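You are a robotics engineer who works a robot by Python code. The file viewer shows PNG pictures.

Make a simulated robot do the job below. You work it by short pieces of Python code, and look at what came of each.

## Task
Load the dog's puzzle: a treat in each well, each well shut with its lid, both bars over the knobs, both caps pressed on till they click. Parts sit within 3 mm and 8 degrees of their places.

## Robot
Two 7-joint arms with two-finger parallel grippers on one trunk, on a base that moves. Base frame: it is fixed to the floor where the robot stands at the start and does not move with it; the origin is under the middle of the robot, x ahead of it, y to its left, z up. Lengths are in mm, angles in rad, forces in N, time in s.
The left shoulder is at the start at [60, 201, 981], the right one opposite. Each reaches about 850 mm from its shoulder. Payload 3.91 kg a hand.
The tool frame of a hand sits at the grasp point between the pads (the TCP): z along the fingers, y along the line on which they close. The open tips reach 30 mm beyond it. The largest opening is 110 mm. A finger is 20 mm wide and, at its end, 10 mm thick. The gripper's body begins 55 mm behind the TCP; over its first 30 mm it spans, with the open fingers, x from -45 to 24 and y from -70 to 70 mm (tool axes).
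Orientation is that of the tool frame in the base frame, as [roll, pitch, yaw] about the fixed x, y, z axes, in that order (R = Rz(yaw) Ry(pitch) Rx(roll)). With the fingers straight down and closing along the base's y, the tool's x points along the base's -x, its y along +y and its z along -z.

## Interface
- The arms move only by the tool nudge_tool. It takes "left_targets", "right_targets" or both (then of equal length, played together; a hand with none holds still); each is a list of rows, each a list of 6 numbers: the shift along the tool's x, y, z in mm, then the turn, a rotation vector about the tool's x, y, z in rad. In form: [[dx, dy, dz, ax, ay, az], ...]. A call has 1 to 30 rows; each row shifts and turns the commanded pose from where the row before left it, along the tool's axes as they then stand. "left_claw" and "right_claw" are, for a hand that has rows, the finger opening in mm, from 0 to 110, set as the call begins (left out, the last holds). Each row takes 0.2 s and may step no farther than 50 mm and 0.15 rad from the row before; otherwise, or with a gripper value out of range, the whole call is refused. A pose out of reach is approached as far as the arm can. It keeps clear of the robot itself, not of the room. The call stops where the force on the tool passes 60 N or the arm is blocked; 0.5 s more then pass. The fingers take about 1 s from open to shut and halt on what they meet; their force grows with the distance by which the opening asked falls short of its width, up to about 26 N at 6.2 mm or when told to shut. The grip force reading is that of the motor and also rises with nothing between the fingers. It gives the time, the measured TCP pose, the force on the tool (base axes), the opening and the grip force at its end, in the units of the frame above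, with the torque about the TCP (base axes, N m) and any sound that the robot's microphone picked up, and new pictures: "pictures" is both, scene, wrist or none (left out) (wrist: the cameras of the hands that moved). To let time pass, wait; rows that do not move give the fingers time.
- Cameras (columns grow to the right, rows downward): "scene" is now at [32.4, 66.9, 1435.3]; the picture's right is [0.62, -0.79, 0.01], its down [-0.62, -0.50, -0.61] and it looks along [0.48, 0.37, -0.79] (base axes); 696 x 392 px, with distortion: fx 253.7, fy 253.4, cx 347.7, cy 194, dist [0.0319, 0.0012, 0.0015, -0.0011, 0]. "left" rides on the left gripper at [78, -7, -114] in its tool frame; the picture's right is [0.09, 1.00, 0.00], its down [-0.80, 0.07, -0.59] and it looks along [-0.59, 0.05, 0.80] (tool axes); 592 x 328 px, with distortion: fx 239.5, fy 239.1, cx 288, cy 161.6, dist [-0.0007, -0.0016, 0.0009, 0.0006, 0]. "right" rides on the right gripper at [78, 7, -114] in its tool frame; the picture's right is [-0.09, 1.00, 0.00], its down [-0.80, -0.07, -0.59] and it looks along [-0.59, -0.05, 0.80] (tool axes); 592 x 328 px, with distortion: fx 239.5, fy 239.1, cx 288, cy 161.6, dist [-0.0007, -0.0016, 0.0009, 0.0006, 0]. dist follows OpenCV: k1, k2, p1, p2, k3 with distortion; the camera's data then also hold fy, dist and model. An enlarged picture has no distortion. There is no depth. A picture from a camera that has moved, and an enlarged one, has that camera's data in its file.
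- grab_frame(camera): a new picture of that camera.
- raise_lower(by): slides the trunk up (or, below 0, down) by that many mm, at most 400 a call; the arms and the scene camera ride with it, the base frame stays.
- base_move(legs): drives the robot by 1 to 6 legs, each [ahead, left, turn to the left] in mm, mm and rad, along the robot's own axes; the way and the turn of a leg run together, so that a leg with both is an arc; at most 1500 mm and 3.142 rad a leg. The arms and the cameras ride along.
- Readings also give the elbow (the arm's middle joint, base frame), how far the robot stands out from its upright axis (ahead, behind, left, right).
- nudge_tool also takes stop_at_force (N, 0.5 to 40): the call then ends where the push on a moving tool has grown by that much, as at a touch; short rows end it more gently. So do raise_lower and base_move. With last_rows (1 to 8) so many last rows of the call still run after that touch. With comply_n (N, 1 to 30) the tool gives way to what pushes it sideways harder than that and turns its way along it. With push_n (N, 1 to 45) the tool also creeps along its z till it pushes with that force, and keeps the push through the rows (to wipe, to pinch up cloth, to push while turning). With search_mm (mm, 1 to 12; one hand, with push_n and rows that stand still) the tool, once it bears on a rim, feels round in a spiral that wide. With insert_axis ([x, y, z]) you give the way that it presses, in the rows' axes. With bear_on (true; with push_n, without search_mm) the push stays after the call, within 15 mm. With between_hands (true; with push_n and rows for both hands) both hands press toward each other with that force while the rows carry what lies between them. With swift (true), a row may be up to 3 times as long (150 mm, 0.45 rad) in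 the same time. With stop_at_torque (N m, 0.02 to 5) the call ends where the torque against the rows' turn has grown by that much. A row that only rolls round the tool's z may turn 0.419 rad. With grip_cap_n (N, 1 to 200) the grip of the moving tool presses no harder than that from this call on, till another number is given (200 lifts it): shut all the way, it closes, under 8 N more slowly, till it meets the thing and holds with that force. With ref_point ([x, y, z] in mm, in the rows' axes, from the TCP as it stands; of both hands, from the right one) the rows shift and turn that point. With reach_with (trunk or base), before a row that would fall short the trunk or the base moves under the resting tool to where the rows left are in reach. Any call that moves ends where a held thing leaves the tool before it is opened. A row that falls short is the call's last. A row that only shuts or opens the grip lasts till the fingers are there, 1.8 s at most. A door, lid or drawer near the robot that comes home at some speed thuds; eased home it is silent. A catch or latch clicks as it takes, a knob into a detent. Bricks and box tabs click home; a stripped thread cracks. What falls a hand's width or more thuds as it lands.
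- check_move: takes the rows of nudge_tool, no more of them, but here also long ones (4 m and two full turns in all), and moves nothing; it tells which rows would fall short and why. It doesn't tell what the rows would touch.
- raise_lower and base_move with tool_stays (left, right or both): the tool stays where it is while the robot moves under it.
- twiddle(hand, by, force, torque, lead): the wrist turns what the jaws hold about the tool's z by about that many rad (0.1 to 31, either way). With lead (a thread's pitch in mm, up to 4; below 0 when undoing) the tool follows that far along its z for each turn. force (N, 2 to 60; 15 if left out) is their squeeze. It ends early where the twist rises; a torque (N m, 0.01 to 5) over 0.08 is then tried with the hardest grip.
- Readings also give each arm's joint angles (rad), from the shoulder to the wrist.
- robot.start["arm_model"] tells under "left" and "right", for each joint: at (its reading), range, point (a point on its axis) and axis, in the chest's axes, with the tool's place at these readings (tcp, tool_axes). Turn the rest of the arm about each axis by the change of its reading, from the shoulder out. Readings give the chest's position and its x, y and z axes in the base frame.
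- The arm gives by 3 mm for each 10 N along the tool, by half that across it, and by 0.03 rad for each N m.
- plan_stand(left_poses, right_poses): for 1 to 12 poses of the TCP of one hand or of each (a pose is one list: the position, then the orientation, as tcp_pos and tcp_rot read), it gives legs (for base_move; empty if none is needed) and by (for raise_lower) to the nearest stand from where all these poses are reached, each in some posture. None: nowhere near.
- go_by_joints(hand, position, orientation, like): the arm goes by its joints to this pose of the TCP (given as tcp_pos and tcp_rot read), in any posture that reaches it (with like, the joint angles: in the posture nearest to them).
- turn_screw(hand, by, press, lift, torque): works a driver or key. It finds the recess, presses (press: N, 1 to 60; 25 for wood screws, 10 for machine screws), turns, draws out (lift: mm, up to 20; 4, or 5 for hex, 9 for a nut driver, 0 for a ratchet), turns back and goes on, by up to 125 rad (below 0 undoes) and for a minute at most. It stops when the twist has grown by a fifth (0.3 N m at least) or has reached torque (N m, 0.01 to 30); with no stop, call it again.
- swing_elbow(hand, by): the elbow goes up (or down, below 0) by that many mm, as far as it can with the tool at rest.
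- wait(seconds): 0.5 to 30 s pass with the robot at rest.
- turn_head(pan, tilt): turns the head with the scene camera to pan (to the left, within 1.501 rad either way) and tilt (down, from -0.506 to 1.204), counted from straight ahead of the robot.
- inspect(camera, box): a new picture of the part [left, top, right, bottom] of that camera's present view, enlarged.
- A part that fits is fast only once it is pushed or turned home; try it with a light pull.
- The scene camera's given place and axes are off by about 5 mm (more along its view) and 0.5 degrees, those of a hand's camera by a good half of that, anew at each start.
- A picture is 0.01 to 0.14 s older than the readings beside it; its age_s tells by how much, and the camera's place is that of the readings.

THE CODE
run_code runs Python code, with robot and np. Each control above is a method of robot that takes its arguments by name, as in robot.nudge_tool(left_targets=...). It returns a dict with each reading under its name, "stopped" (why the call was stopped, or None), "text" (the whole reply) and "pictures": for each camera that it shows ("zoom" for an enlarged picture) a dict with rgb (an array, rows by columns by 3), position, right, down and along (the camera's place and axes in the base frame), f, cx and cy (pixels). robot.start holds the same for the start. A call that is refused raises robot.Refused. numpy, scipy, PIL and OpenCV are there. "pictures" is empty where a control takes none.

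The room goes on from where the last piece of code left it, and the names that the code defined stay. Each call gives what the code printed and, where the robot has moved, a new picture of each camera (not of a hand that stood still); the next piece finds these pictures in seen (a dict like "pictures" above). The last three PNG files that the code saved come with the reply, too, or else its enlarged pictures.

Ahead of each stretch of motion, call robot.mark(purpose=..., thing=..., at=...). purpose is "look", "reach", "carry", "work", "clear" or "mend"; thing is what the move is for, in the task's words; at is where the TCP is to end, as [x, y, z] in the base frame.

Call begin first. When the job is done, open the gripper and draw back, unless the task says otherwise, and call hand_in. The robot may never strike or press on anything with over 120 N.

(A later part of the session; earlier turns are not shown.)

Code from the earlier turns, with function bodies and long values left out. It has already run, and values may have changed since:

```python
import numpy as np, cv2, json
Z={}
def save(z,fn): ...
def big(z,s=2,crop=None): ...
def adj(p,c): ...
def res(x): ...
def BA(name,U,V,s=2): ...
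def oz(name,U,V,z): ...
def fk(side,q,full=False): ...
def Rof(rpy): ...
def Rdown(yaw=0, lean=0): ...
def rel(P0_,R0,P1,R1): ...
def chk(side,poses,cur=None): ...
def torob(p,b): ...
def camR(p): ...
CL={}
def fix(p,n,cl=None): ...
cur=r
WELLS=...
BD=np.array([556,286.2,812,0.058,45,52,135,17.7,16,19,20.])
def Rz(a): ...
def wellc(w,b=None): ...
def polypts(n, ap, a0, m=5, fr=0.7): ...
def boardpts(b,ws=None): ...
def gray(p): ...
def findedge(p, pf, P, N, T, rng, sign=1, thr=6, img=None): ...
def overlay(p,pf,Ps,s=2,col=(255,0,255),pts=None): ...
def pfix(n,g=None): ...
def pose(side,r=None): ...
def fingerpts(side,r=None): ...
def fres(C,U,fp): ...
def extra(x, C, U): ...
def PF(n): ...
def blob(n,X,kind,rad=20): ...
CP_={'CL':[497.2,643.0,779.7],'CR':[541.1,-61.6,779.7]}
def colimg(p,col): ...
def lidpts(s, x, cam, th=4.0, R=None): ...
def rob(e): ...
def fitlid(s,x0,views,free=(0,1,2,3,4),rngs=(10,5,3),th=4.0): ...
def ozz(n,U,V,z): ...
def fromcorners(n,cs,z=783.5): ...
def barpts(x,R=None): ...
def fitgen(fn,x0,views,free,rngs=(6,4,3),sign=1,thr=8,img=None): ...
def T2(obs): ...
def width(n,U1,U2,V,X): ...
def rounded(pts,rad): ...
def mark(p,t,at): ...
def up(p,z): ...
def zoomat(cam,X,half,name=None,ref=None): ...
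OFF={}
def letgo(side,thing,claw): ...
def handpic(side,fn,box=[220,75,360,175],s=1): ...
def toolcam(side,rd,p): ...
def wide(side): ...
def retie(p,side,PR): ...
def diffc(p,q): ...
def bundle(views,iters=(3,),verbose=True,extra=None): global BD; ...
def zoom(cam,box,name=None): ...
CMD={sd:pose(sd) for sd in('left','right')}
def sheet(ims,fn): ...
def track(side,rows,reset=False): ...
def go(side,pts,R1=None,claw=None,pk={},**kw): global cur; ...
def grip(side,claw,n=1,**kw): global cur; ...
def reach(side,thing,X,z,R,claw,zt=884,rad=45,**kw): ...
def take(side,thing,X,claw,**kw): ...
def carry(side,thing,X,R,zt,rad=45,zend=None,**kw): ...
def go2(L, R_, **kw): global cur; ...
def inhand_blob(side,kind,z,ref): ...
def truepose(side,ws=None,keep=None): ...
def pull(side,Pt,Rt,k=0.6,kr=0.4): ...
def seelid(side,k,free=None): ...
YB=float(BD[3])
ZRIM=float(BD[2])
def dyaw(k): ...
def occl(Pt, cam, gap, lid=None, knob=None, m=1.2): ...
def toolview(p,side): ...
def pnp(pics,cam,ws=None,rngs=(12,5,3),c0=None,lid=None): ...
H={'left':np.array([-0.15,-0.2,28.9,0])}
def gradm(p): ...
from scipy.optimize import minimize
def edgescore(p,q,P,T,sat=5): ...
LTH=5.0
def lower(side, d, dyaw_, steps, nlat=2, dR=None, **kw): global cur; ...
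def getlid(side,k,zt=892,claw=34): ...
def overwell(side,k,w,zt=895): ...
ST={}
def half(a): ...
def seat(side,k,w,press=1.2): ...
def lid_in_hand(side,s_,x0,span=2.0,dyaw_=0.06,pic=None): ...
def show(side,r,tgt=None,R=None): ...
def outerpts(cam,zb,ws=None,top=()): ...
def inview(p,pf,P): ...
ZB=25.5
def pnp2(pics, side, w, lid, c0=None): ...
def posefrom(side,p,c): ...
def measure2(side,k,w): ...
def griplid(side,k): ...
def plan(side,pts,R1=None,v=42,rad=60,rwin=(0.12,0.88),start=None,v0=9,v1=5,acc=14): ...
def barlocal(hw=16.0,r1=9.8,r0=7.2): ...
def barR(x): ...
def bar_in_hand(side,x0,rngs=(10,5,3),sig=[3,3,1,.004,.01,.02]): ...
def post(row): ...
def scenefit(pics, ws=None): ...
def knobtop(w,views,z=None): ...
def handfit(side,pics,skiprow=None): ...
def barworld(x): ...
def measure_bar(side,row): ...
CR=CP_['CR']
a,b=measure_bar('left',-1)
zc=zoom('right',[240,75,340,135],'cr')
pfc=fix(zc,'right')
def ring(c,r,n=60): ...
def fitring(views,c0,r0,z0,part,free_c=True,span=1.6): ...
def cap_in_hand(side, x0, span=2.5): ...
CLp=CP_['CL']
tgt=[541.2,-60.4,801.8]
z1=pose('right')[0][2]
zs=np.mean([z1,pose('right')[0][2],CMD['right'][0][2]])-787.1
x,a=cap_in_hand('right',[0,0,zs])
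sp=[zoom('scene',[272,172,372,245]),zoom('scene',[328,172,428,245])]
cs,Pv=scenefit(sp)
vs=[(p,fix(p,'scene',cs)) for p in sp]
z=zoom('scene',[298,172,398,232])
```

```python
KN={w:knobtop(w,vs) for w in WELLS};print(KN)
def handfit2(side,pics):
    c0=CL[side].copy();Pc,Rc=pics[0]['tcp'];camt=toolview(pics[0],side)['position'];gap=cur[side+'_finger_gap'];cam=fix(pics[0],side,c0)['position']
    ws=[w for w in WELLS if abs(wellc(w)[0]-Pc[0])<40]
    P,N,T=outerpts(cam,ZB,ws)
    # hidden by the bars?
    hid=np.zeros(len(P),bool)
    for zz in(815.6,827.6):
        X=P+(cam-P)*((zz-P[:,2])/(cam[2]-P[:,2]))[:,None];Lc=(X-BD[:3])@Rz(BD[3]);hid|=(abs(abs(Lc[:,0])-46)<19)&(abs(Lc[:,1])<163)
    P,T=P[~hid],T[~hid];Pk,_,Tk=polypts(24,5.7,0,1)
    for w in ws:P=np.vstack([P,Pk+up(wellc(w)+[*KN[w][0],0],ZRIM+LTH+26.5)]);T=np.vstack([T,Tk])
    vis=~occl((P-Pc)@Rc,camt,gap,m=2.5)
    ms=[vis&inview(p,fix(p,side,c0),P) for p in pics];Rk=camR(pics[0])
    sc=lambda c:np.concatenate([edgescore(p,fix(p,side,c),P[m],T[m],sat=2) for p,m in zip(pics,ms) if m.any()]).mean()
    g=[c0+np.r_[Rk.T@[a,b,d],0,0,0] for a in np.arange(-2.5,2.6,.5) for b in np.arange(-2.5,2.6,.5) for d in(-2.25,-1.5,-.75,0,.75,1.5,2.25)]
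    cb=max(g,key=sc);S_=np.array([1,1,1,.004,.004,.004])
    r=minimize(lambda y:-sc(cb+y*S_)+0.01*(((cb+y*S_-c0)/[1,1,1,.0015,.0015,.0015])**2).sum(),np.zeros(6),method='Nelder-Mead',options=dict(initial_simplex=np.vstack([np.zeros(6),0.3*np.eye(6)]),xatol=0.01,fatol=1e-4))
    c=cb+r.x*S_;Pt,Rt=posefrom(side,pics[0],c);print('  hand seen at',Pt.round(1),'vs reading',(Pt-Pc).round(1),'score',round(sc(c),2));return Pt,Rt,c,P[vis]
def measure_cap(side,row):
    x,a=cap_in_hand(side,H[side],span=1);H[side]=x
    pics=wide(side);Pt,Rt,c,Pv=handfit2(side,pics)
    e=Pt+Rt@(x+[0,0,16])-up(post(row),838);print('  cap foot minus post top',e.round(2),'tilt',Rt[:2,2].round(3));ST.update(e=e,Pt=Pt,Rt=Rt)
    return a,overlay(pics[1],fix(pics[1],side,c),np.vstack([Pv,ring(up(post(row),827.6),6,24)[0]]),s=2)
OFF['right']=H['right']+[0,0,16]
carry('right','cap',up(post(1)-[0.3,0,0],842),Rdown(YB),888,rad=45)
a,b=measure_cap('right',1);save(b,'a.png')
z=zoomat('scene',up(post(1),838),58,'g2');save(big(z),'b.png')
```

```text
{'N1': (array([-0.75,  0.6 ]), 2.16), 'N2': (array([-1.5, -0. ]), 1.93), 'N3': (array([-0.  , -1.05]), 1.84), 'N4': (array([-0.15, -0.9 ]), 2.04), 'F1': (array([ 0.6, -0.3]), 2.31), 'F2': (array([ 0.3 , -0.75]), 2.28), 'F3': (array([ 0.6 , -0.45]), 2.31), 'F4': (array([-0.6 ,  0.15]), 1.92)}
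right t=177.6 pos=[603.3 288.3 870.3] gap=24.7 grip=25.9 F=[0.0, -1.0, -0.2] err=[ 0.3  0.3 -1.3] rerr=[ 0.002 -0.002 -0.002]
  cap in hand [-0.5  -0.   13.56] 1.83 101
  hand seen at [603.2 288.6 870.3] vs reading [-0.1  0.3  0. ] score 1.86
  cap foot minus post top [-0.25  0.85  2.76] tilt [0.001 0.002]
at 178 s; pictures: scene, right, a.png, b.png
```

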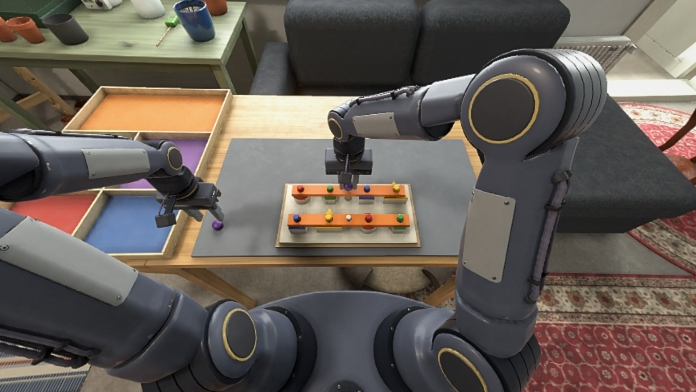

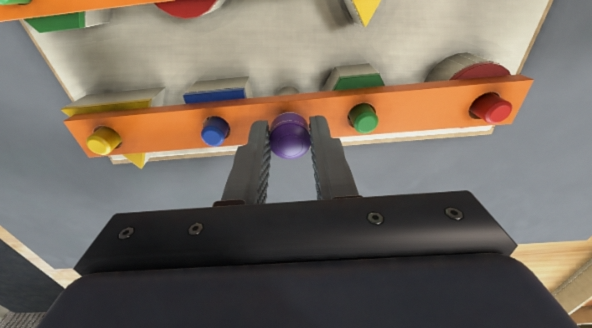

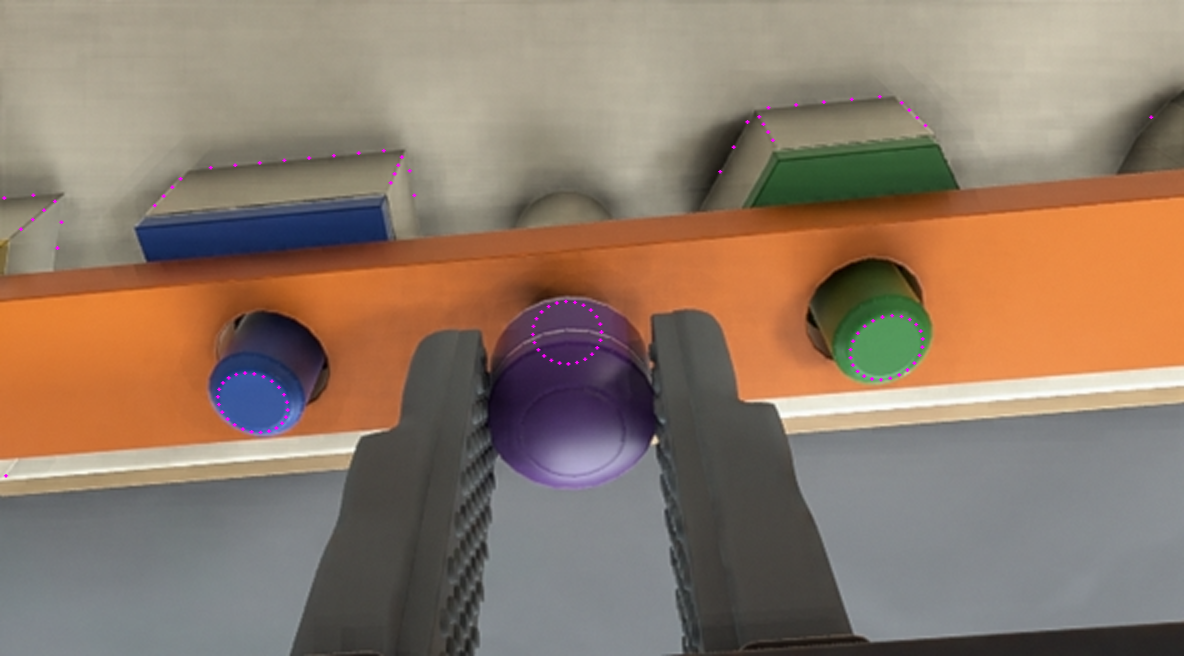

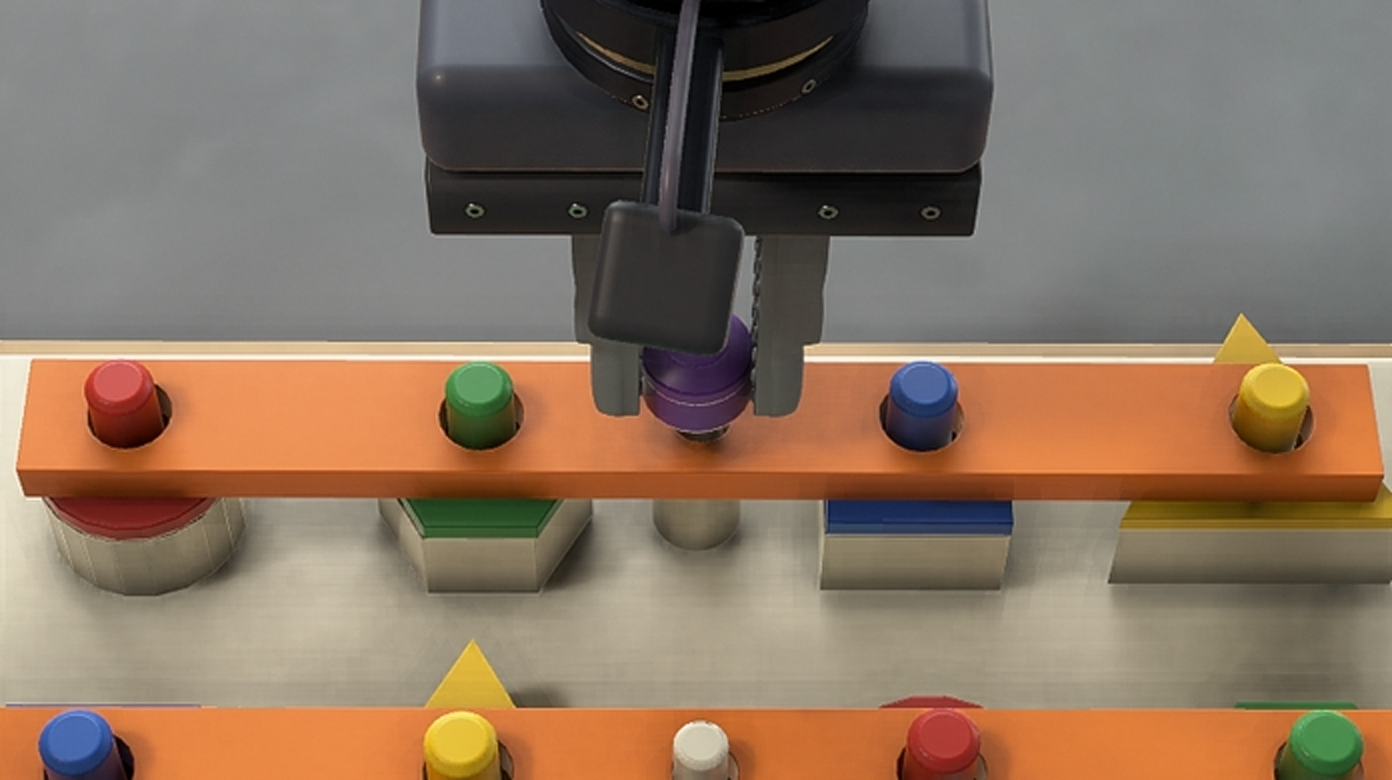

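```python
pull('right',ST['Pt'],ST['Rt'],k=0.5,kr=0.3)
mark('carry','cap',CMD['right'][0]+[-0.2,-0.6,-13.2])
lower('right',[-0.2,-0.6],0,[0.8,1.2,1.5,2,2,2,2,1.5,1],stop_at_force=5)
a,b=measure_cap('right',1);save(a,'a.png')
```

```text
right t=179.7 pos=[602.9 287.2 858.1] gap=24.7 grip=25.9 F=[0.9, 3.0, 2.9] err=[-0.  -0.5  1.3] rerr=[ 0.004 -0.003 -0.   ]
  cap in hand [-0.4  -0.   13.56] 2.02 99
  hand seen at [603.  287.4 858.3] vs reading [0.1 0.2 0.2] score 1.9
  cap foot minus post top [-0.4  -0.25 -9.29] tilt [0.004 0.005]
at 180 s; pictures: scene, right, a.png
```

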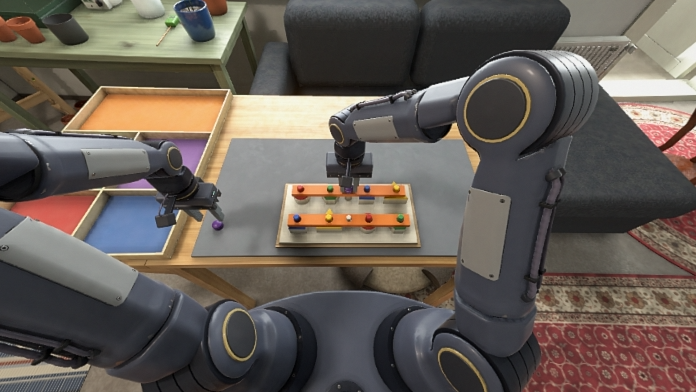

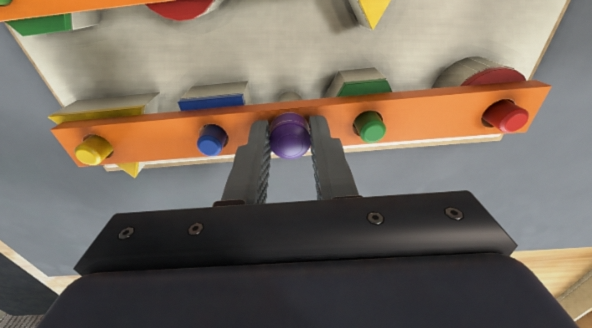

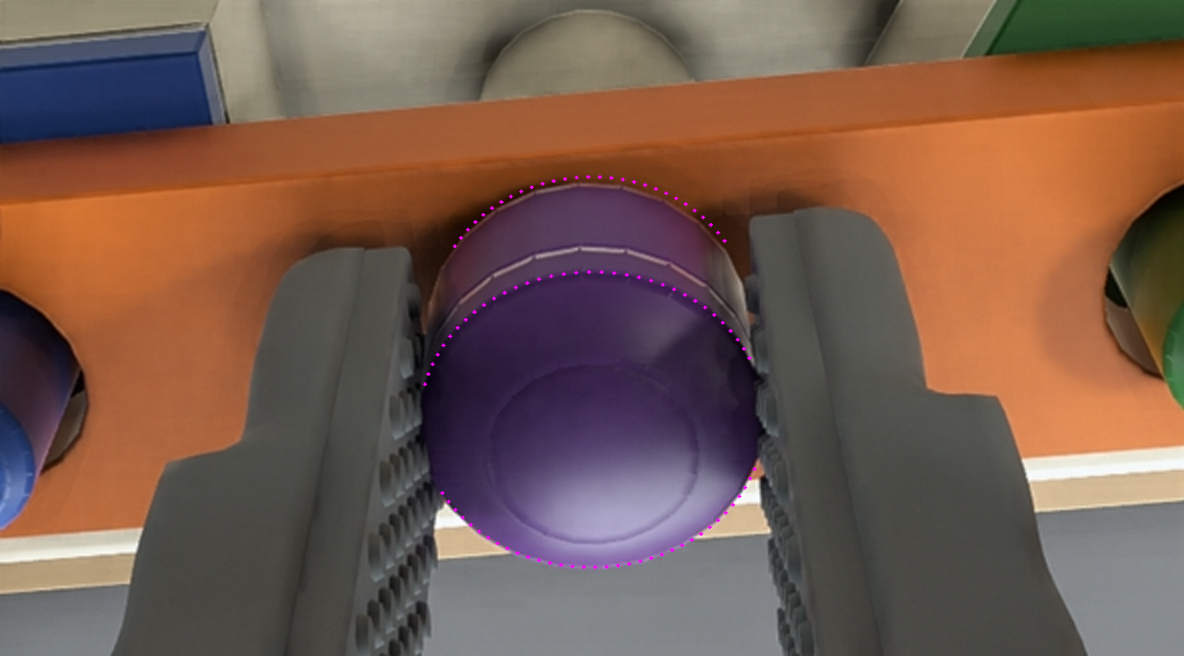

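```python
mark('work','cap',CMD['right'][0]-[0,0,2])
cur=robot.nudge_tool(right_targets=[[0]*6]*5,push_n=20);show('right',cur);print(cur['text'][-900:])
a,b=measure_cap('right',1);save(a,'a.png')
```

```text
right t=180.9 pos=[603.2 287.3 855.4] gap=24.7 grip=26.3 F=[-0.6, -0.5, 21.6] heard: snap
]
left_ft_torque: [-0.01, 0.01, 0.0]
left_finger_gap: 43.5
left_grasp_force: 0.0
left_joint angles: [0.323, 0.271, -0.065, 2.03, -0.447, 0.759, -0.072]
left_elbow: [282.7, 617.6, 1278.7]
right_tcp_pos: [603.2, 287.3, 855.4]
right_tcp_rot: [3.134, 0.007, -3.086]
right_contact_force: [-0.6, -0.5, 21.6]
right_mean force: [-1.35, 0.49, 15.86]
right_ft_torque: [-0.04, 0.04, -0.04]
right_finger_gap: 24.7
right_grasp_force: 26.3
right_joint angles: [-0.539, 0.759, -0.061, 1.669, -0.337, 0.902, 0.726]
right_elbow: [426.3, 113.5, 1254.8]
right joints allow a turn about the tool's z of: [3.316, -4.189]
trunk travel left (down, up): [-426.0, 164.0]
robot x, y, heading: [160.9, 270.2, 0.057]
stands out: [501.0, 287.0, 411.0, 296.0]
chest position: [158.8, 270.4, 981.3]
chest axes: [[0.9984, 0.0559, -0.0006], [-0.0559, 0.9984, -0.0009], [0.0005, 0.0009, 1.0]]
head pan, tilt: [-0.002, 1.0]
heard: snap
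  cap in hand [-0.6  -0.1  13.56] 2.0 99
  hand seen at [603.3 287.8 856.9] vs reading [0.1 0.5 1.5] score 1.89
  cap foot minus post top [  0.12   0.09 -10.68] tilt [0.006 0.008]
at 181 s; pictures: scene, a.png
```

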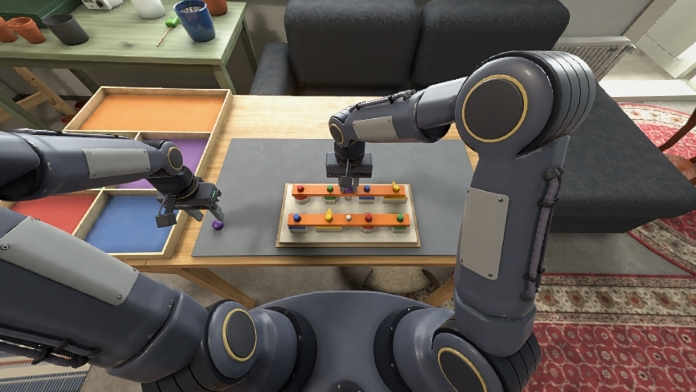

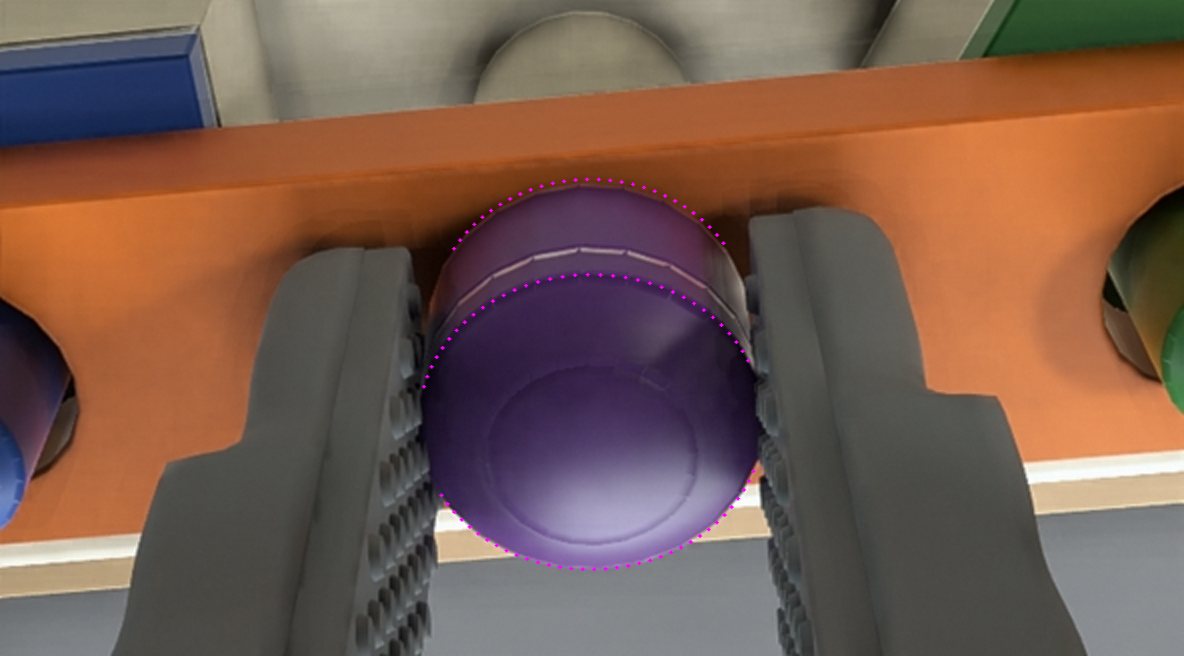

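```python
mark('work','cap',ST['Pt']+[0,0,1.5])
cur=robot.nudge_tool(right_targets=[[0,0,-0.5,0,0,0]]*3+[[0]*6]*2);show('right',cur);print(cur.get('right_mean force'))
a,b=measure_cap('right',1)
```

```text
right t=182.0 pos=[603.3 287.3 855.5] gap=24.7 grip=26.3 F=[-3.2, -0.1, 16.1]
[-2.42, 0.59, 16.68]
  cap in hand [-0.6  -0.1  13.56] 2.04 99
  hand seen at [603.4 287.9 856.9] vs reading [0.1 0.6 1.4] score 1.89
  cap foot minus post top [  0.19   0.12 -10.66] tilt [0.004 0.006]
at 182 s; pictures: scene, 456_zoom.png, 457_zoom.png, 458_zoom.png
```

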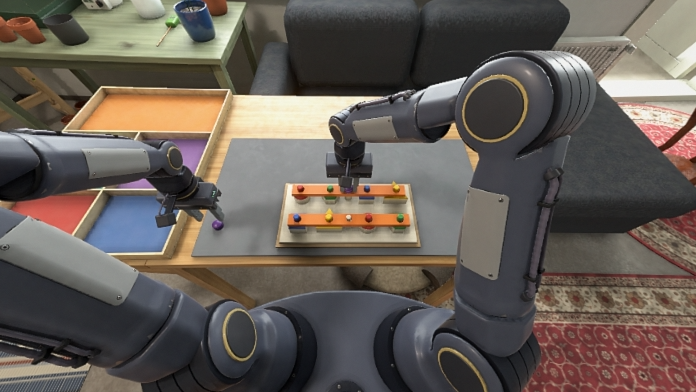

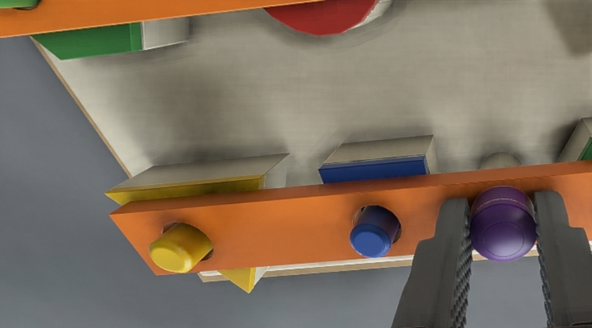

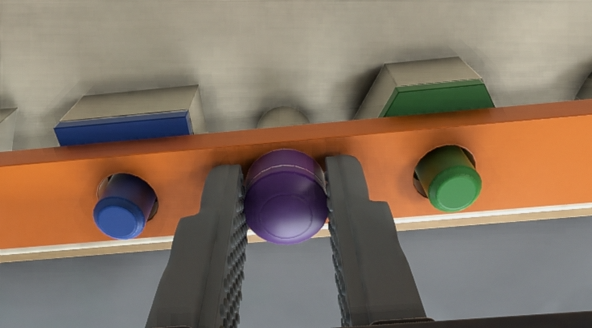

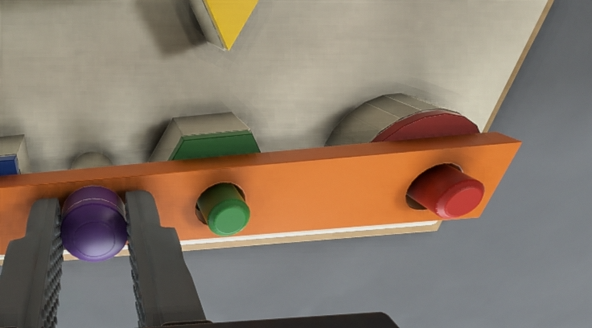

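```python
cur=robot.nudge_tool(right_targets=[[0,0,-d,0,0,0] for d in(2,2,1.3,0.7)]+[[0]*6]*2);show('right',cur);print(cur.get('right_mean force'))
a,b=measure_cap('right',1);save(a,'a.png')
```

```text
right t=183.3 pos=[603.3 287.3 855.5] gap=24.7 grip=25.5 F=[-0.8, 0.3, 1.3]
[-0.14, 0.07, 1.53]
  cap in hand [-0.6  -0.1  13.56] 1.98 99
  hand seen at [603.4 287.8 856.9] vs reading [0.1 0.5 1.4] score 1.9
  cap foot minus post top [  0.1    0.13 -10.66] tilt [0.003 0.01 ]
at 183 s; pictures: scene, a.png
```

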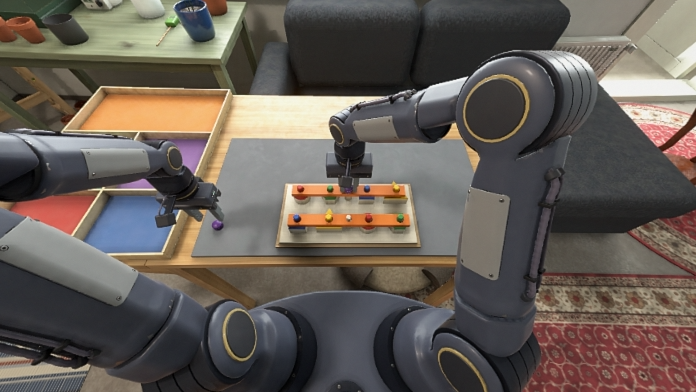

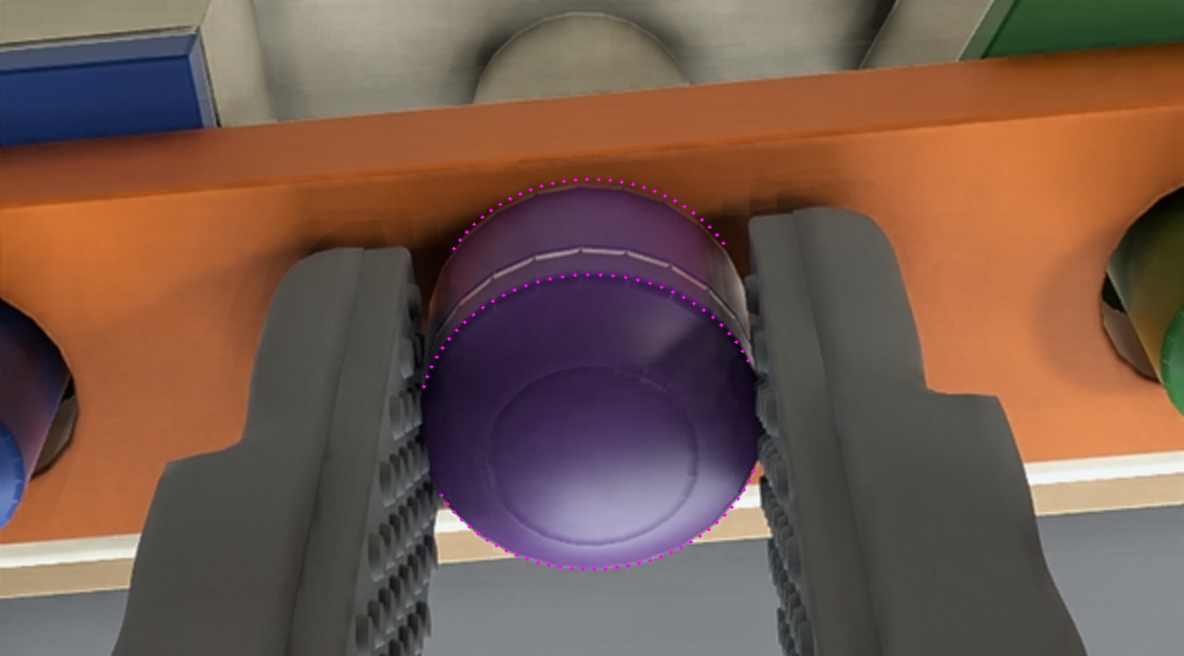

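```python
cur=robot.nudge_tool(right_targets=[[0,0,-d,0,0,0] for d in(1.2,0.8)]+[[0]*6]*2);show('right',cur);print(cur.get('right_mean force'))
a,b=measure_cap('right',1);save(a,'a.png')
```

```text
right t=184.2 pos=[603.3 287.2 855.5] gap=24.7 grip=26.0 F=[0.7, 3.6, -3.9]
[0.65, 3.42, -3.47]
  cap in hand [-0.6  -0.1  13.56] 2.01 99
  hand seen at [603.3 287.8 857. ] vs reading [-0.   0.6  1.5] score 1.91
  cap foot minus post top [  0.05   0.15 -10.61] tilt [0.003 0.01 ]
at 184 s; pictures: scene, a.png
```

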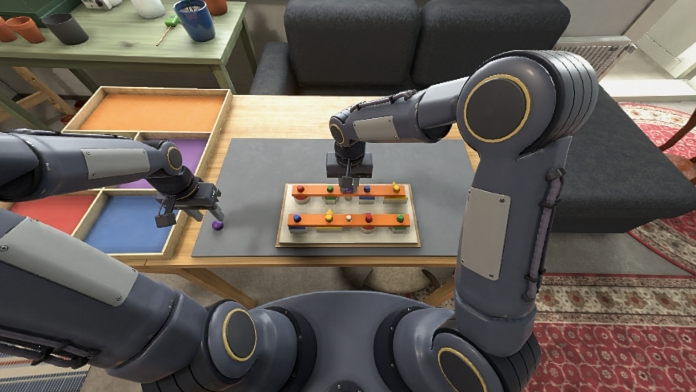

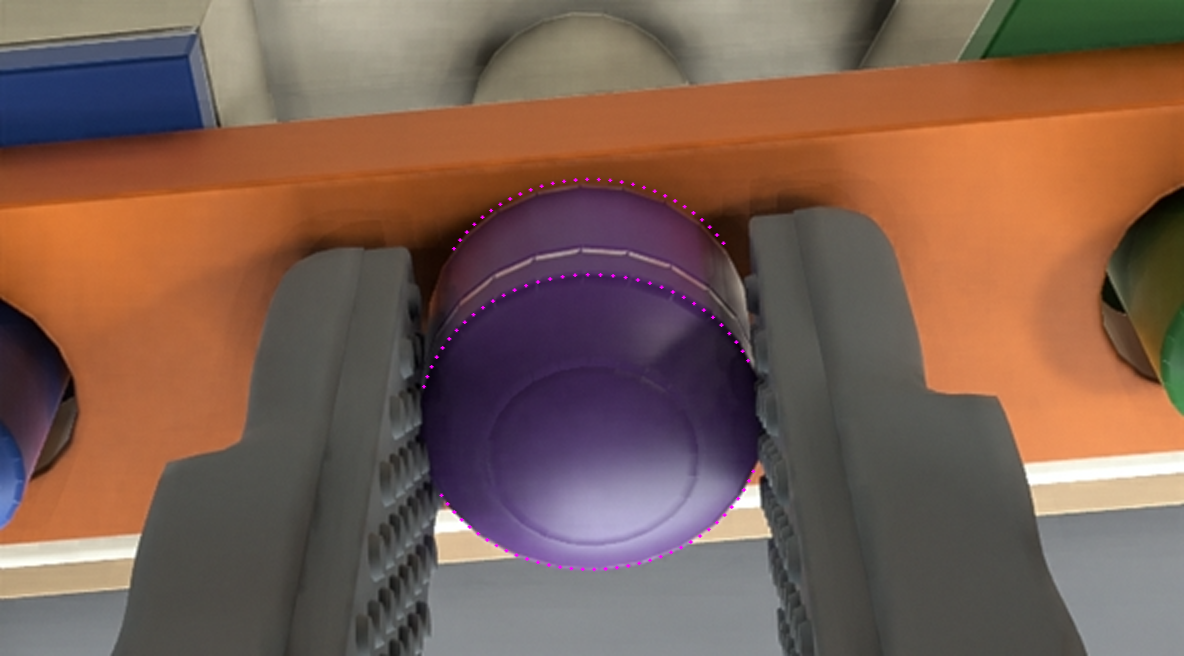

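```python
zc=zoom('left',[240,75,340,135]);pfc=fix(zc,'left')
sc=fitring([(zc,pfc,(0,0))],CLp,12.9,787.1,'all')
y=max([np.array([a,b,0,0]) for a in np.arange(-3,3.1,.15) for b in np.arange(-3,3.1,.15)],key=sc);d=np.array(CLp[:2])+y[:2]-pose('left')[0][:2];print(y,round(sc(y),2),'cap from TCP',d.round(1))
tgt=up(CMD['left'][0][:2]+d,801.5);print(tgt)
CMD['right']=(ST['Pt']+[0,0.5,1.3],CMD['right'][1])
letgo('right','cap',42)
mark('reach','cap',tgt)
go2(dict(pts=[tgt],R=Rdown(YB),delay=3),
    dict(pts=[up(CMD['right'][0],925),[570,-10,980]],pk=dict(rad=40)))
z1=pose('left')[0][2]
mark('reach','cap',CMD['left'][0]);grip('left',15)
zs=np.mean([z1,pose('left')[0][2],CMD['left'][0][2]])-787.1
x,a=cap_in_hand('left',[0,0,zs]);H['left']=x;save(a,'a.png')
z=zoom('scene',[298,172,398,232]);save(big(z),'b.png')
```

```text
[ 0.45 -0.    0.    0.  ] 1.86 cap from TCP [-0.9 -0.2]
[496.55 642.8  801.5 ]
right t=185.8 pos=[603.2 286.8 855.9] gap=41.7 grip=0.0 F=[0.3, 0.0, -0.5] err=[-0.1 -1.5 -2.4] rerr=[ 0.008 -0.     0.001]
left t=189.2 pos=[497.2 642.5 799.8] gap=43.5 grip=0.1 F=[0.1, -0.5, -0.5] err=[ 0.6 -0.3 -1.7] rerr=[-0.005 -0.    -0.004]
right t=189.2 pos=[569.2 -10.8 980.4] gap=41.7 grip=0.0 F=[-0.4, 1.4, 0.2] err=[-0.8 -0.8  0.4] rerr=[-0.004  0.001  0.001]
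left t=190.2 pos=[497.  642.6 800.2] gap=24.8 grip=26.1 F=[0.4, -0.6, -0.1] err=[ 0.3 -0.1 -1. ] rerr=[-0.006  0.001  0.006]
  cap in hand [-0.8  -0.1  13.22] 1.67 100
at 190 s; pictures: scene, right, left, a.png, b.png
```

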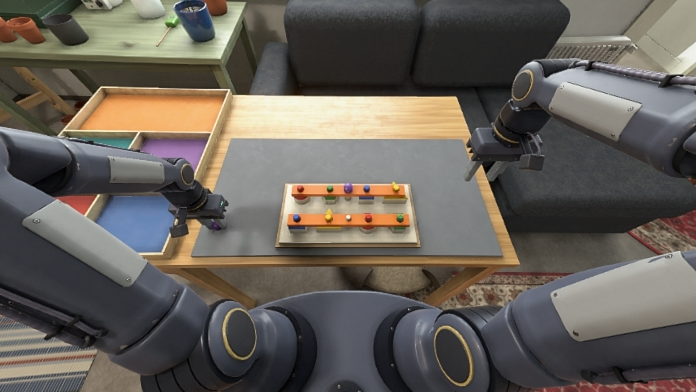

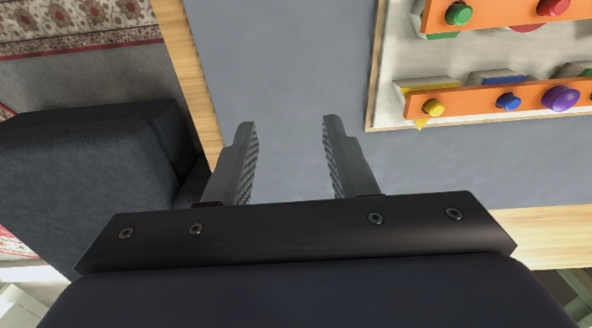

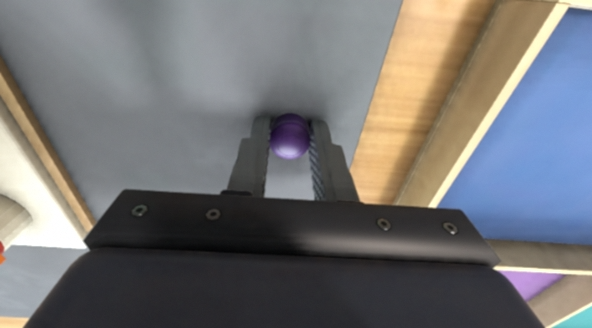

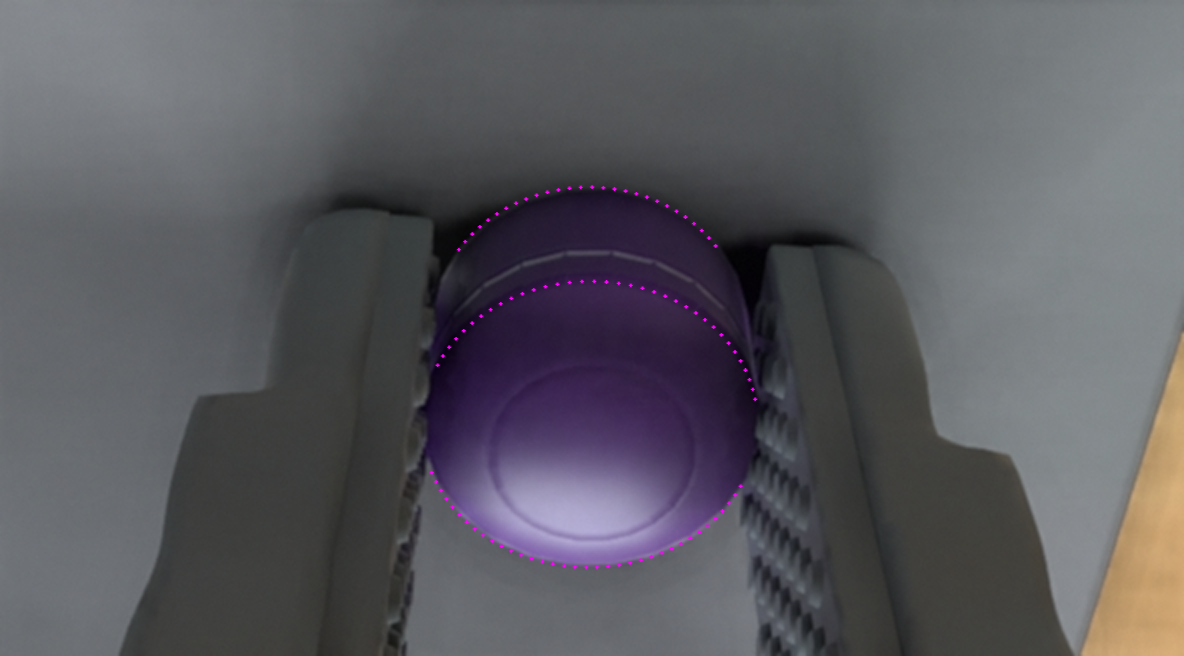

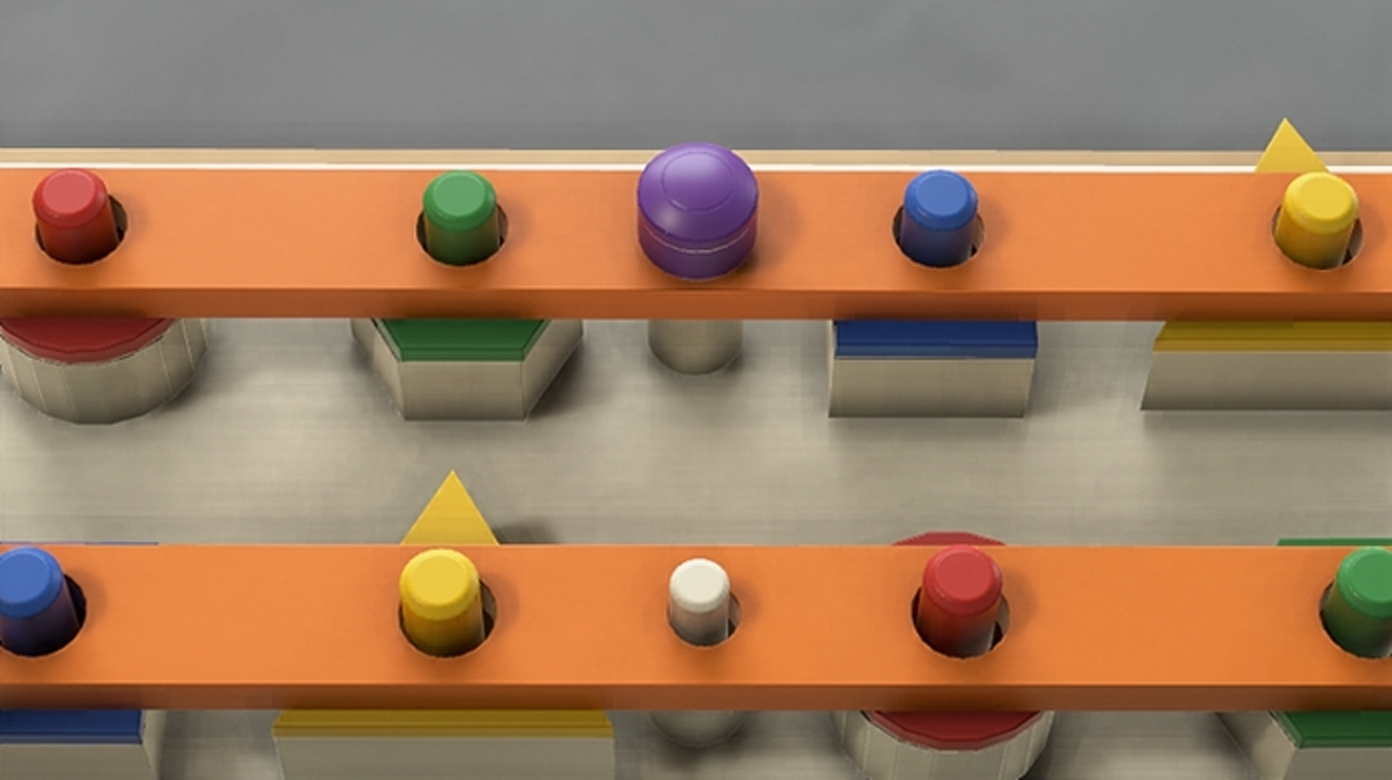

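```python
OFF['left']=H['left']+[0,0,16]
carry('left','cap',up(post(-1),842),Rdown(YB),888,rad=45)
a,b=measure_cap('left',-1);save(b,'a.png')
z=zoomat('scene',up(post(-1),838),58,'g2');save(z,'b.png')
```

```text
left t=193.4 pos=[512.7 281.1 871.7] gap=24.8 grip=25.8 F=[0.3, -0.4, -0.1] err=[ 1.4 -1.5  0.5] rerr=[-0.007  0.003  0.005]
  cap in hand [-0.4  -0.   13.22] 2.01 100
  hand seen at [513.2 281.3 871.5] vs reading [ 0.5  0.2 -0.2] score 1.88
  cap foot minus post top [ 1.41 -1.41  4.24] tilt [-0.002 -0.006]
at 193 s; pictures: scene, left, a.png, b.png
```

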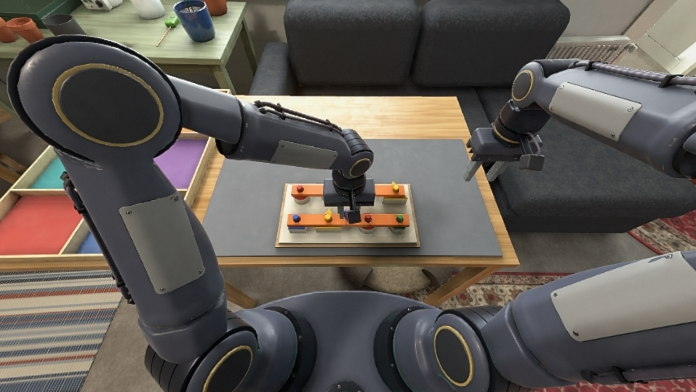

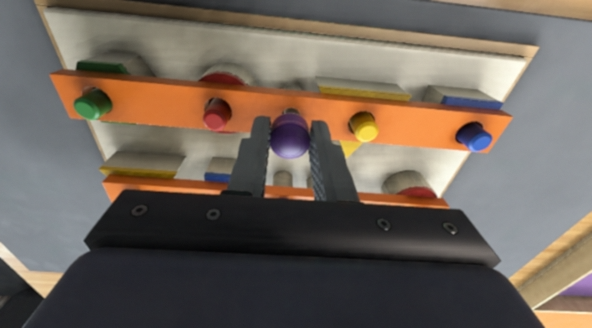

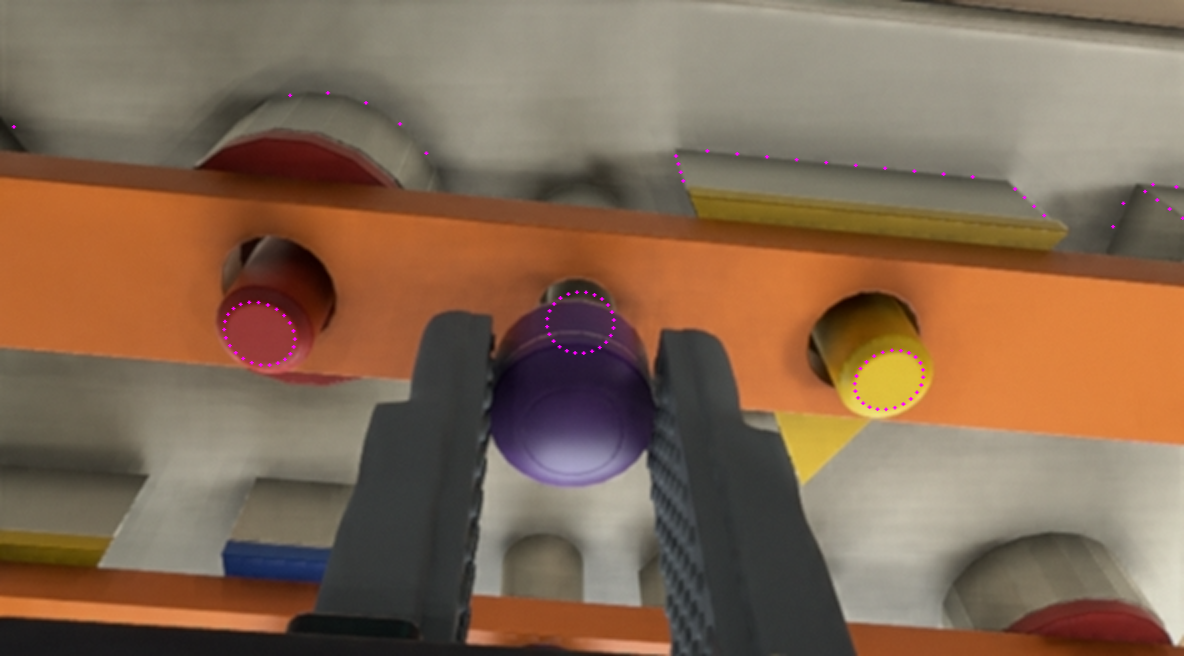

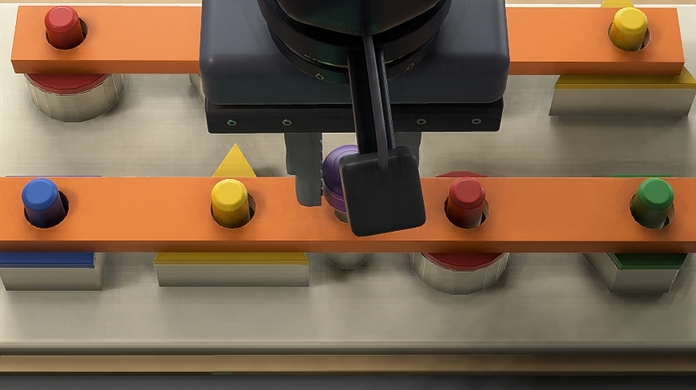

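```python
pull('left',ST['Pt'],ST['Rt'],k=0.5,kr=0.3)
mark('carry','cap',CMD['left'][0]+[-0.8,1.0,-14.6])
lower('left',[-0.8,1.0],0,[0.8,1.2,1.6,2,2,2,2,1.7,1.3],stop_at_force=5)
a,b=measure_cap('left',-1);save(a,'a.png')
```

```text
left t=196.0 pos=[510.7 282.4 858.9] gap=24.8 grip=25.3 F=[-0.4, 0.1, 1.5] err=[-0.9 -0.4  2.1] rerr=[-0.002 -0.     0.003] stopped in row 9 (left hand): the force on the tool changed by as much as was asked; the commanded pose now lies on the row's line, as far along as the tool got
  cap in hand [-0.4  -0.   13.22] 2.03 100
  hand seen at [511.3 282.4 857.8] vs reading [ 0.6  0.  -1.1] score 1.88
  cap foot minus post top [-0.4  -0.21 -9.39] tilt [-0.001 -0.004]
at 196 s; pictures: scene, left, a.png
```

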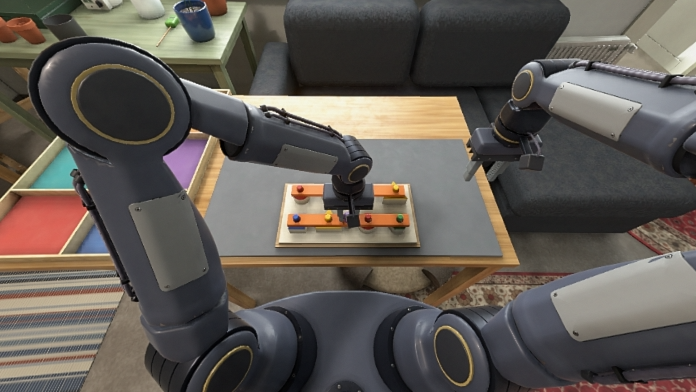

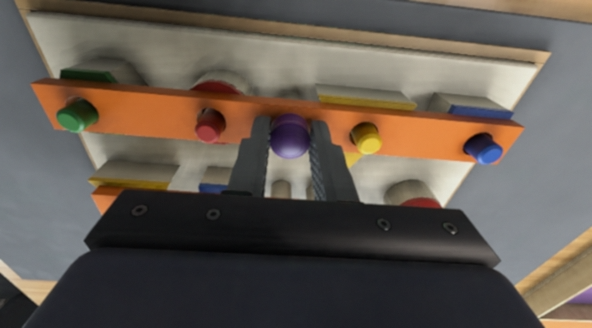

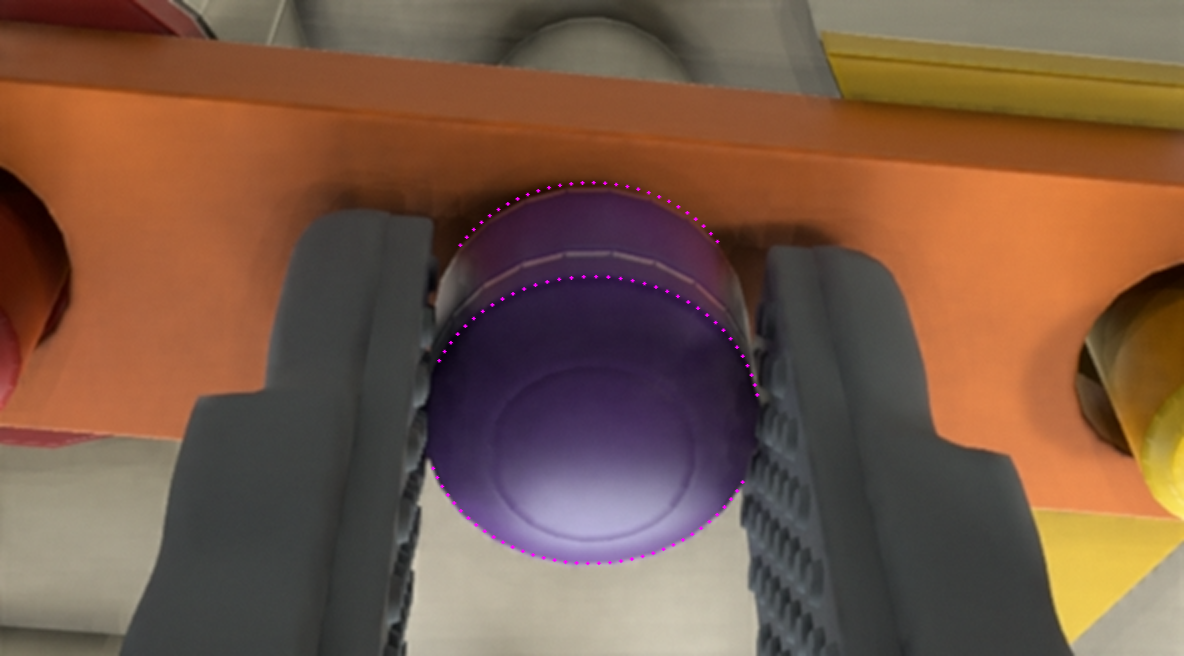

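```python
mark('work','cap',ST['Pt']-[0,0,1.4])
cur=robot.nudge_tool(left_targets=[[0]*6]*5,push_n=20);show('left',cur);print(cur.get('left_mean force'))
a,b=measure_cap('left',-1);save(a,'a.png')
```

```text
left t=197.4 pos=[511.6 282.6 856.4] gap=24.8 grip=26.2 F=[-1.5, 4.3, 19.1] heard: snap
[-0.89, 3.76, 16.86]
  cap in hand [-0.4  -0.   13.22] 1.96 100
  hand seen at [511.6 282.6 856.6] vs reading [0.  0.  0.2] score 1.88
  cap foot minus post top [ -0.04   0.06 -10.66] tilt [ 0.002 -0.001]
at 197 s; pictures: scene, a.png
```

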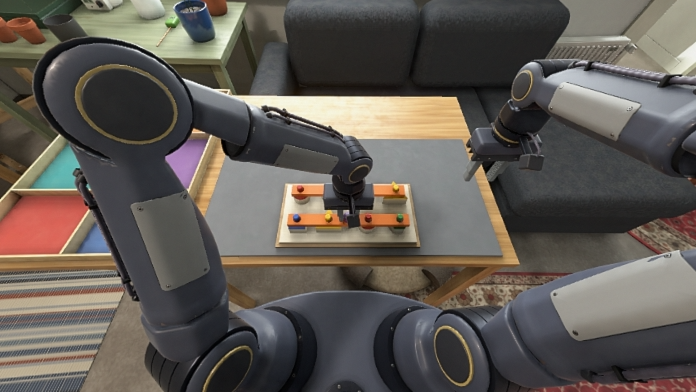

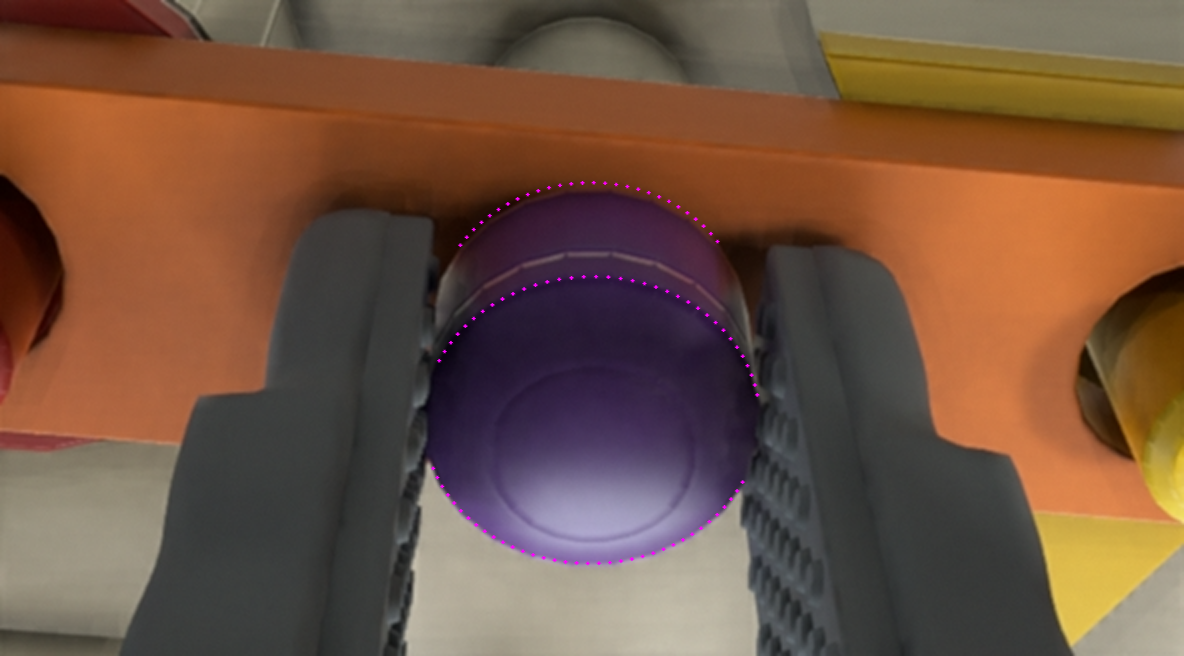

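```python
mark('work','cap',ST['Pt']+[0,0,1.2])
cur=robot.nudge_tool(left_targets=[[0,0,-d,0,0,0] for d in(2,2.4,1.8,1.2,0.7)]+[[0]*6]*2,stop_at_force=24);show('left',cur);print(cur.get('left_mean force'))
a,b=measure_cap('left',-1);save(a,'a.png')
```

```text
left t=199.1 pos=[511.7 282.6 856.4] gap=24.8 grip=26.3 F=[1.2, 1.1, -1.5]
[0.79, 1.6, -1.53]
  cap in hand [-0.5  -0.   13.22] 2.0 100
  hand seen at [511.6 282.6 856.5] vs reading [-0.1  0.   0.1] score 1.9
  cap foot minus post top [  0.07   0.09 -10.68] tilt [ 0.002 -0.   ]
at 199 s; pictures: scene, a.png
```

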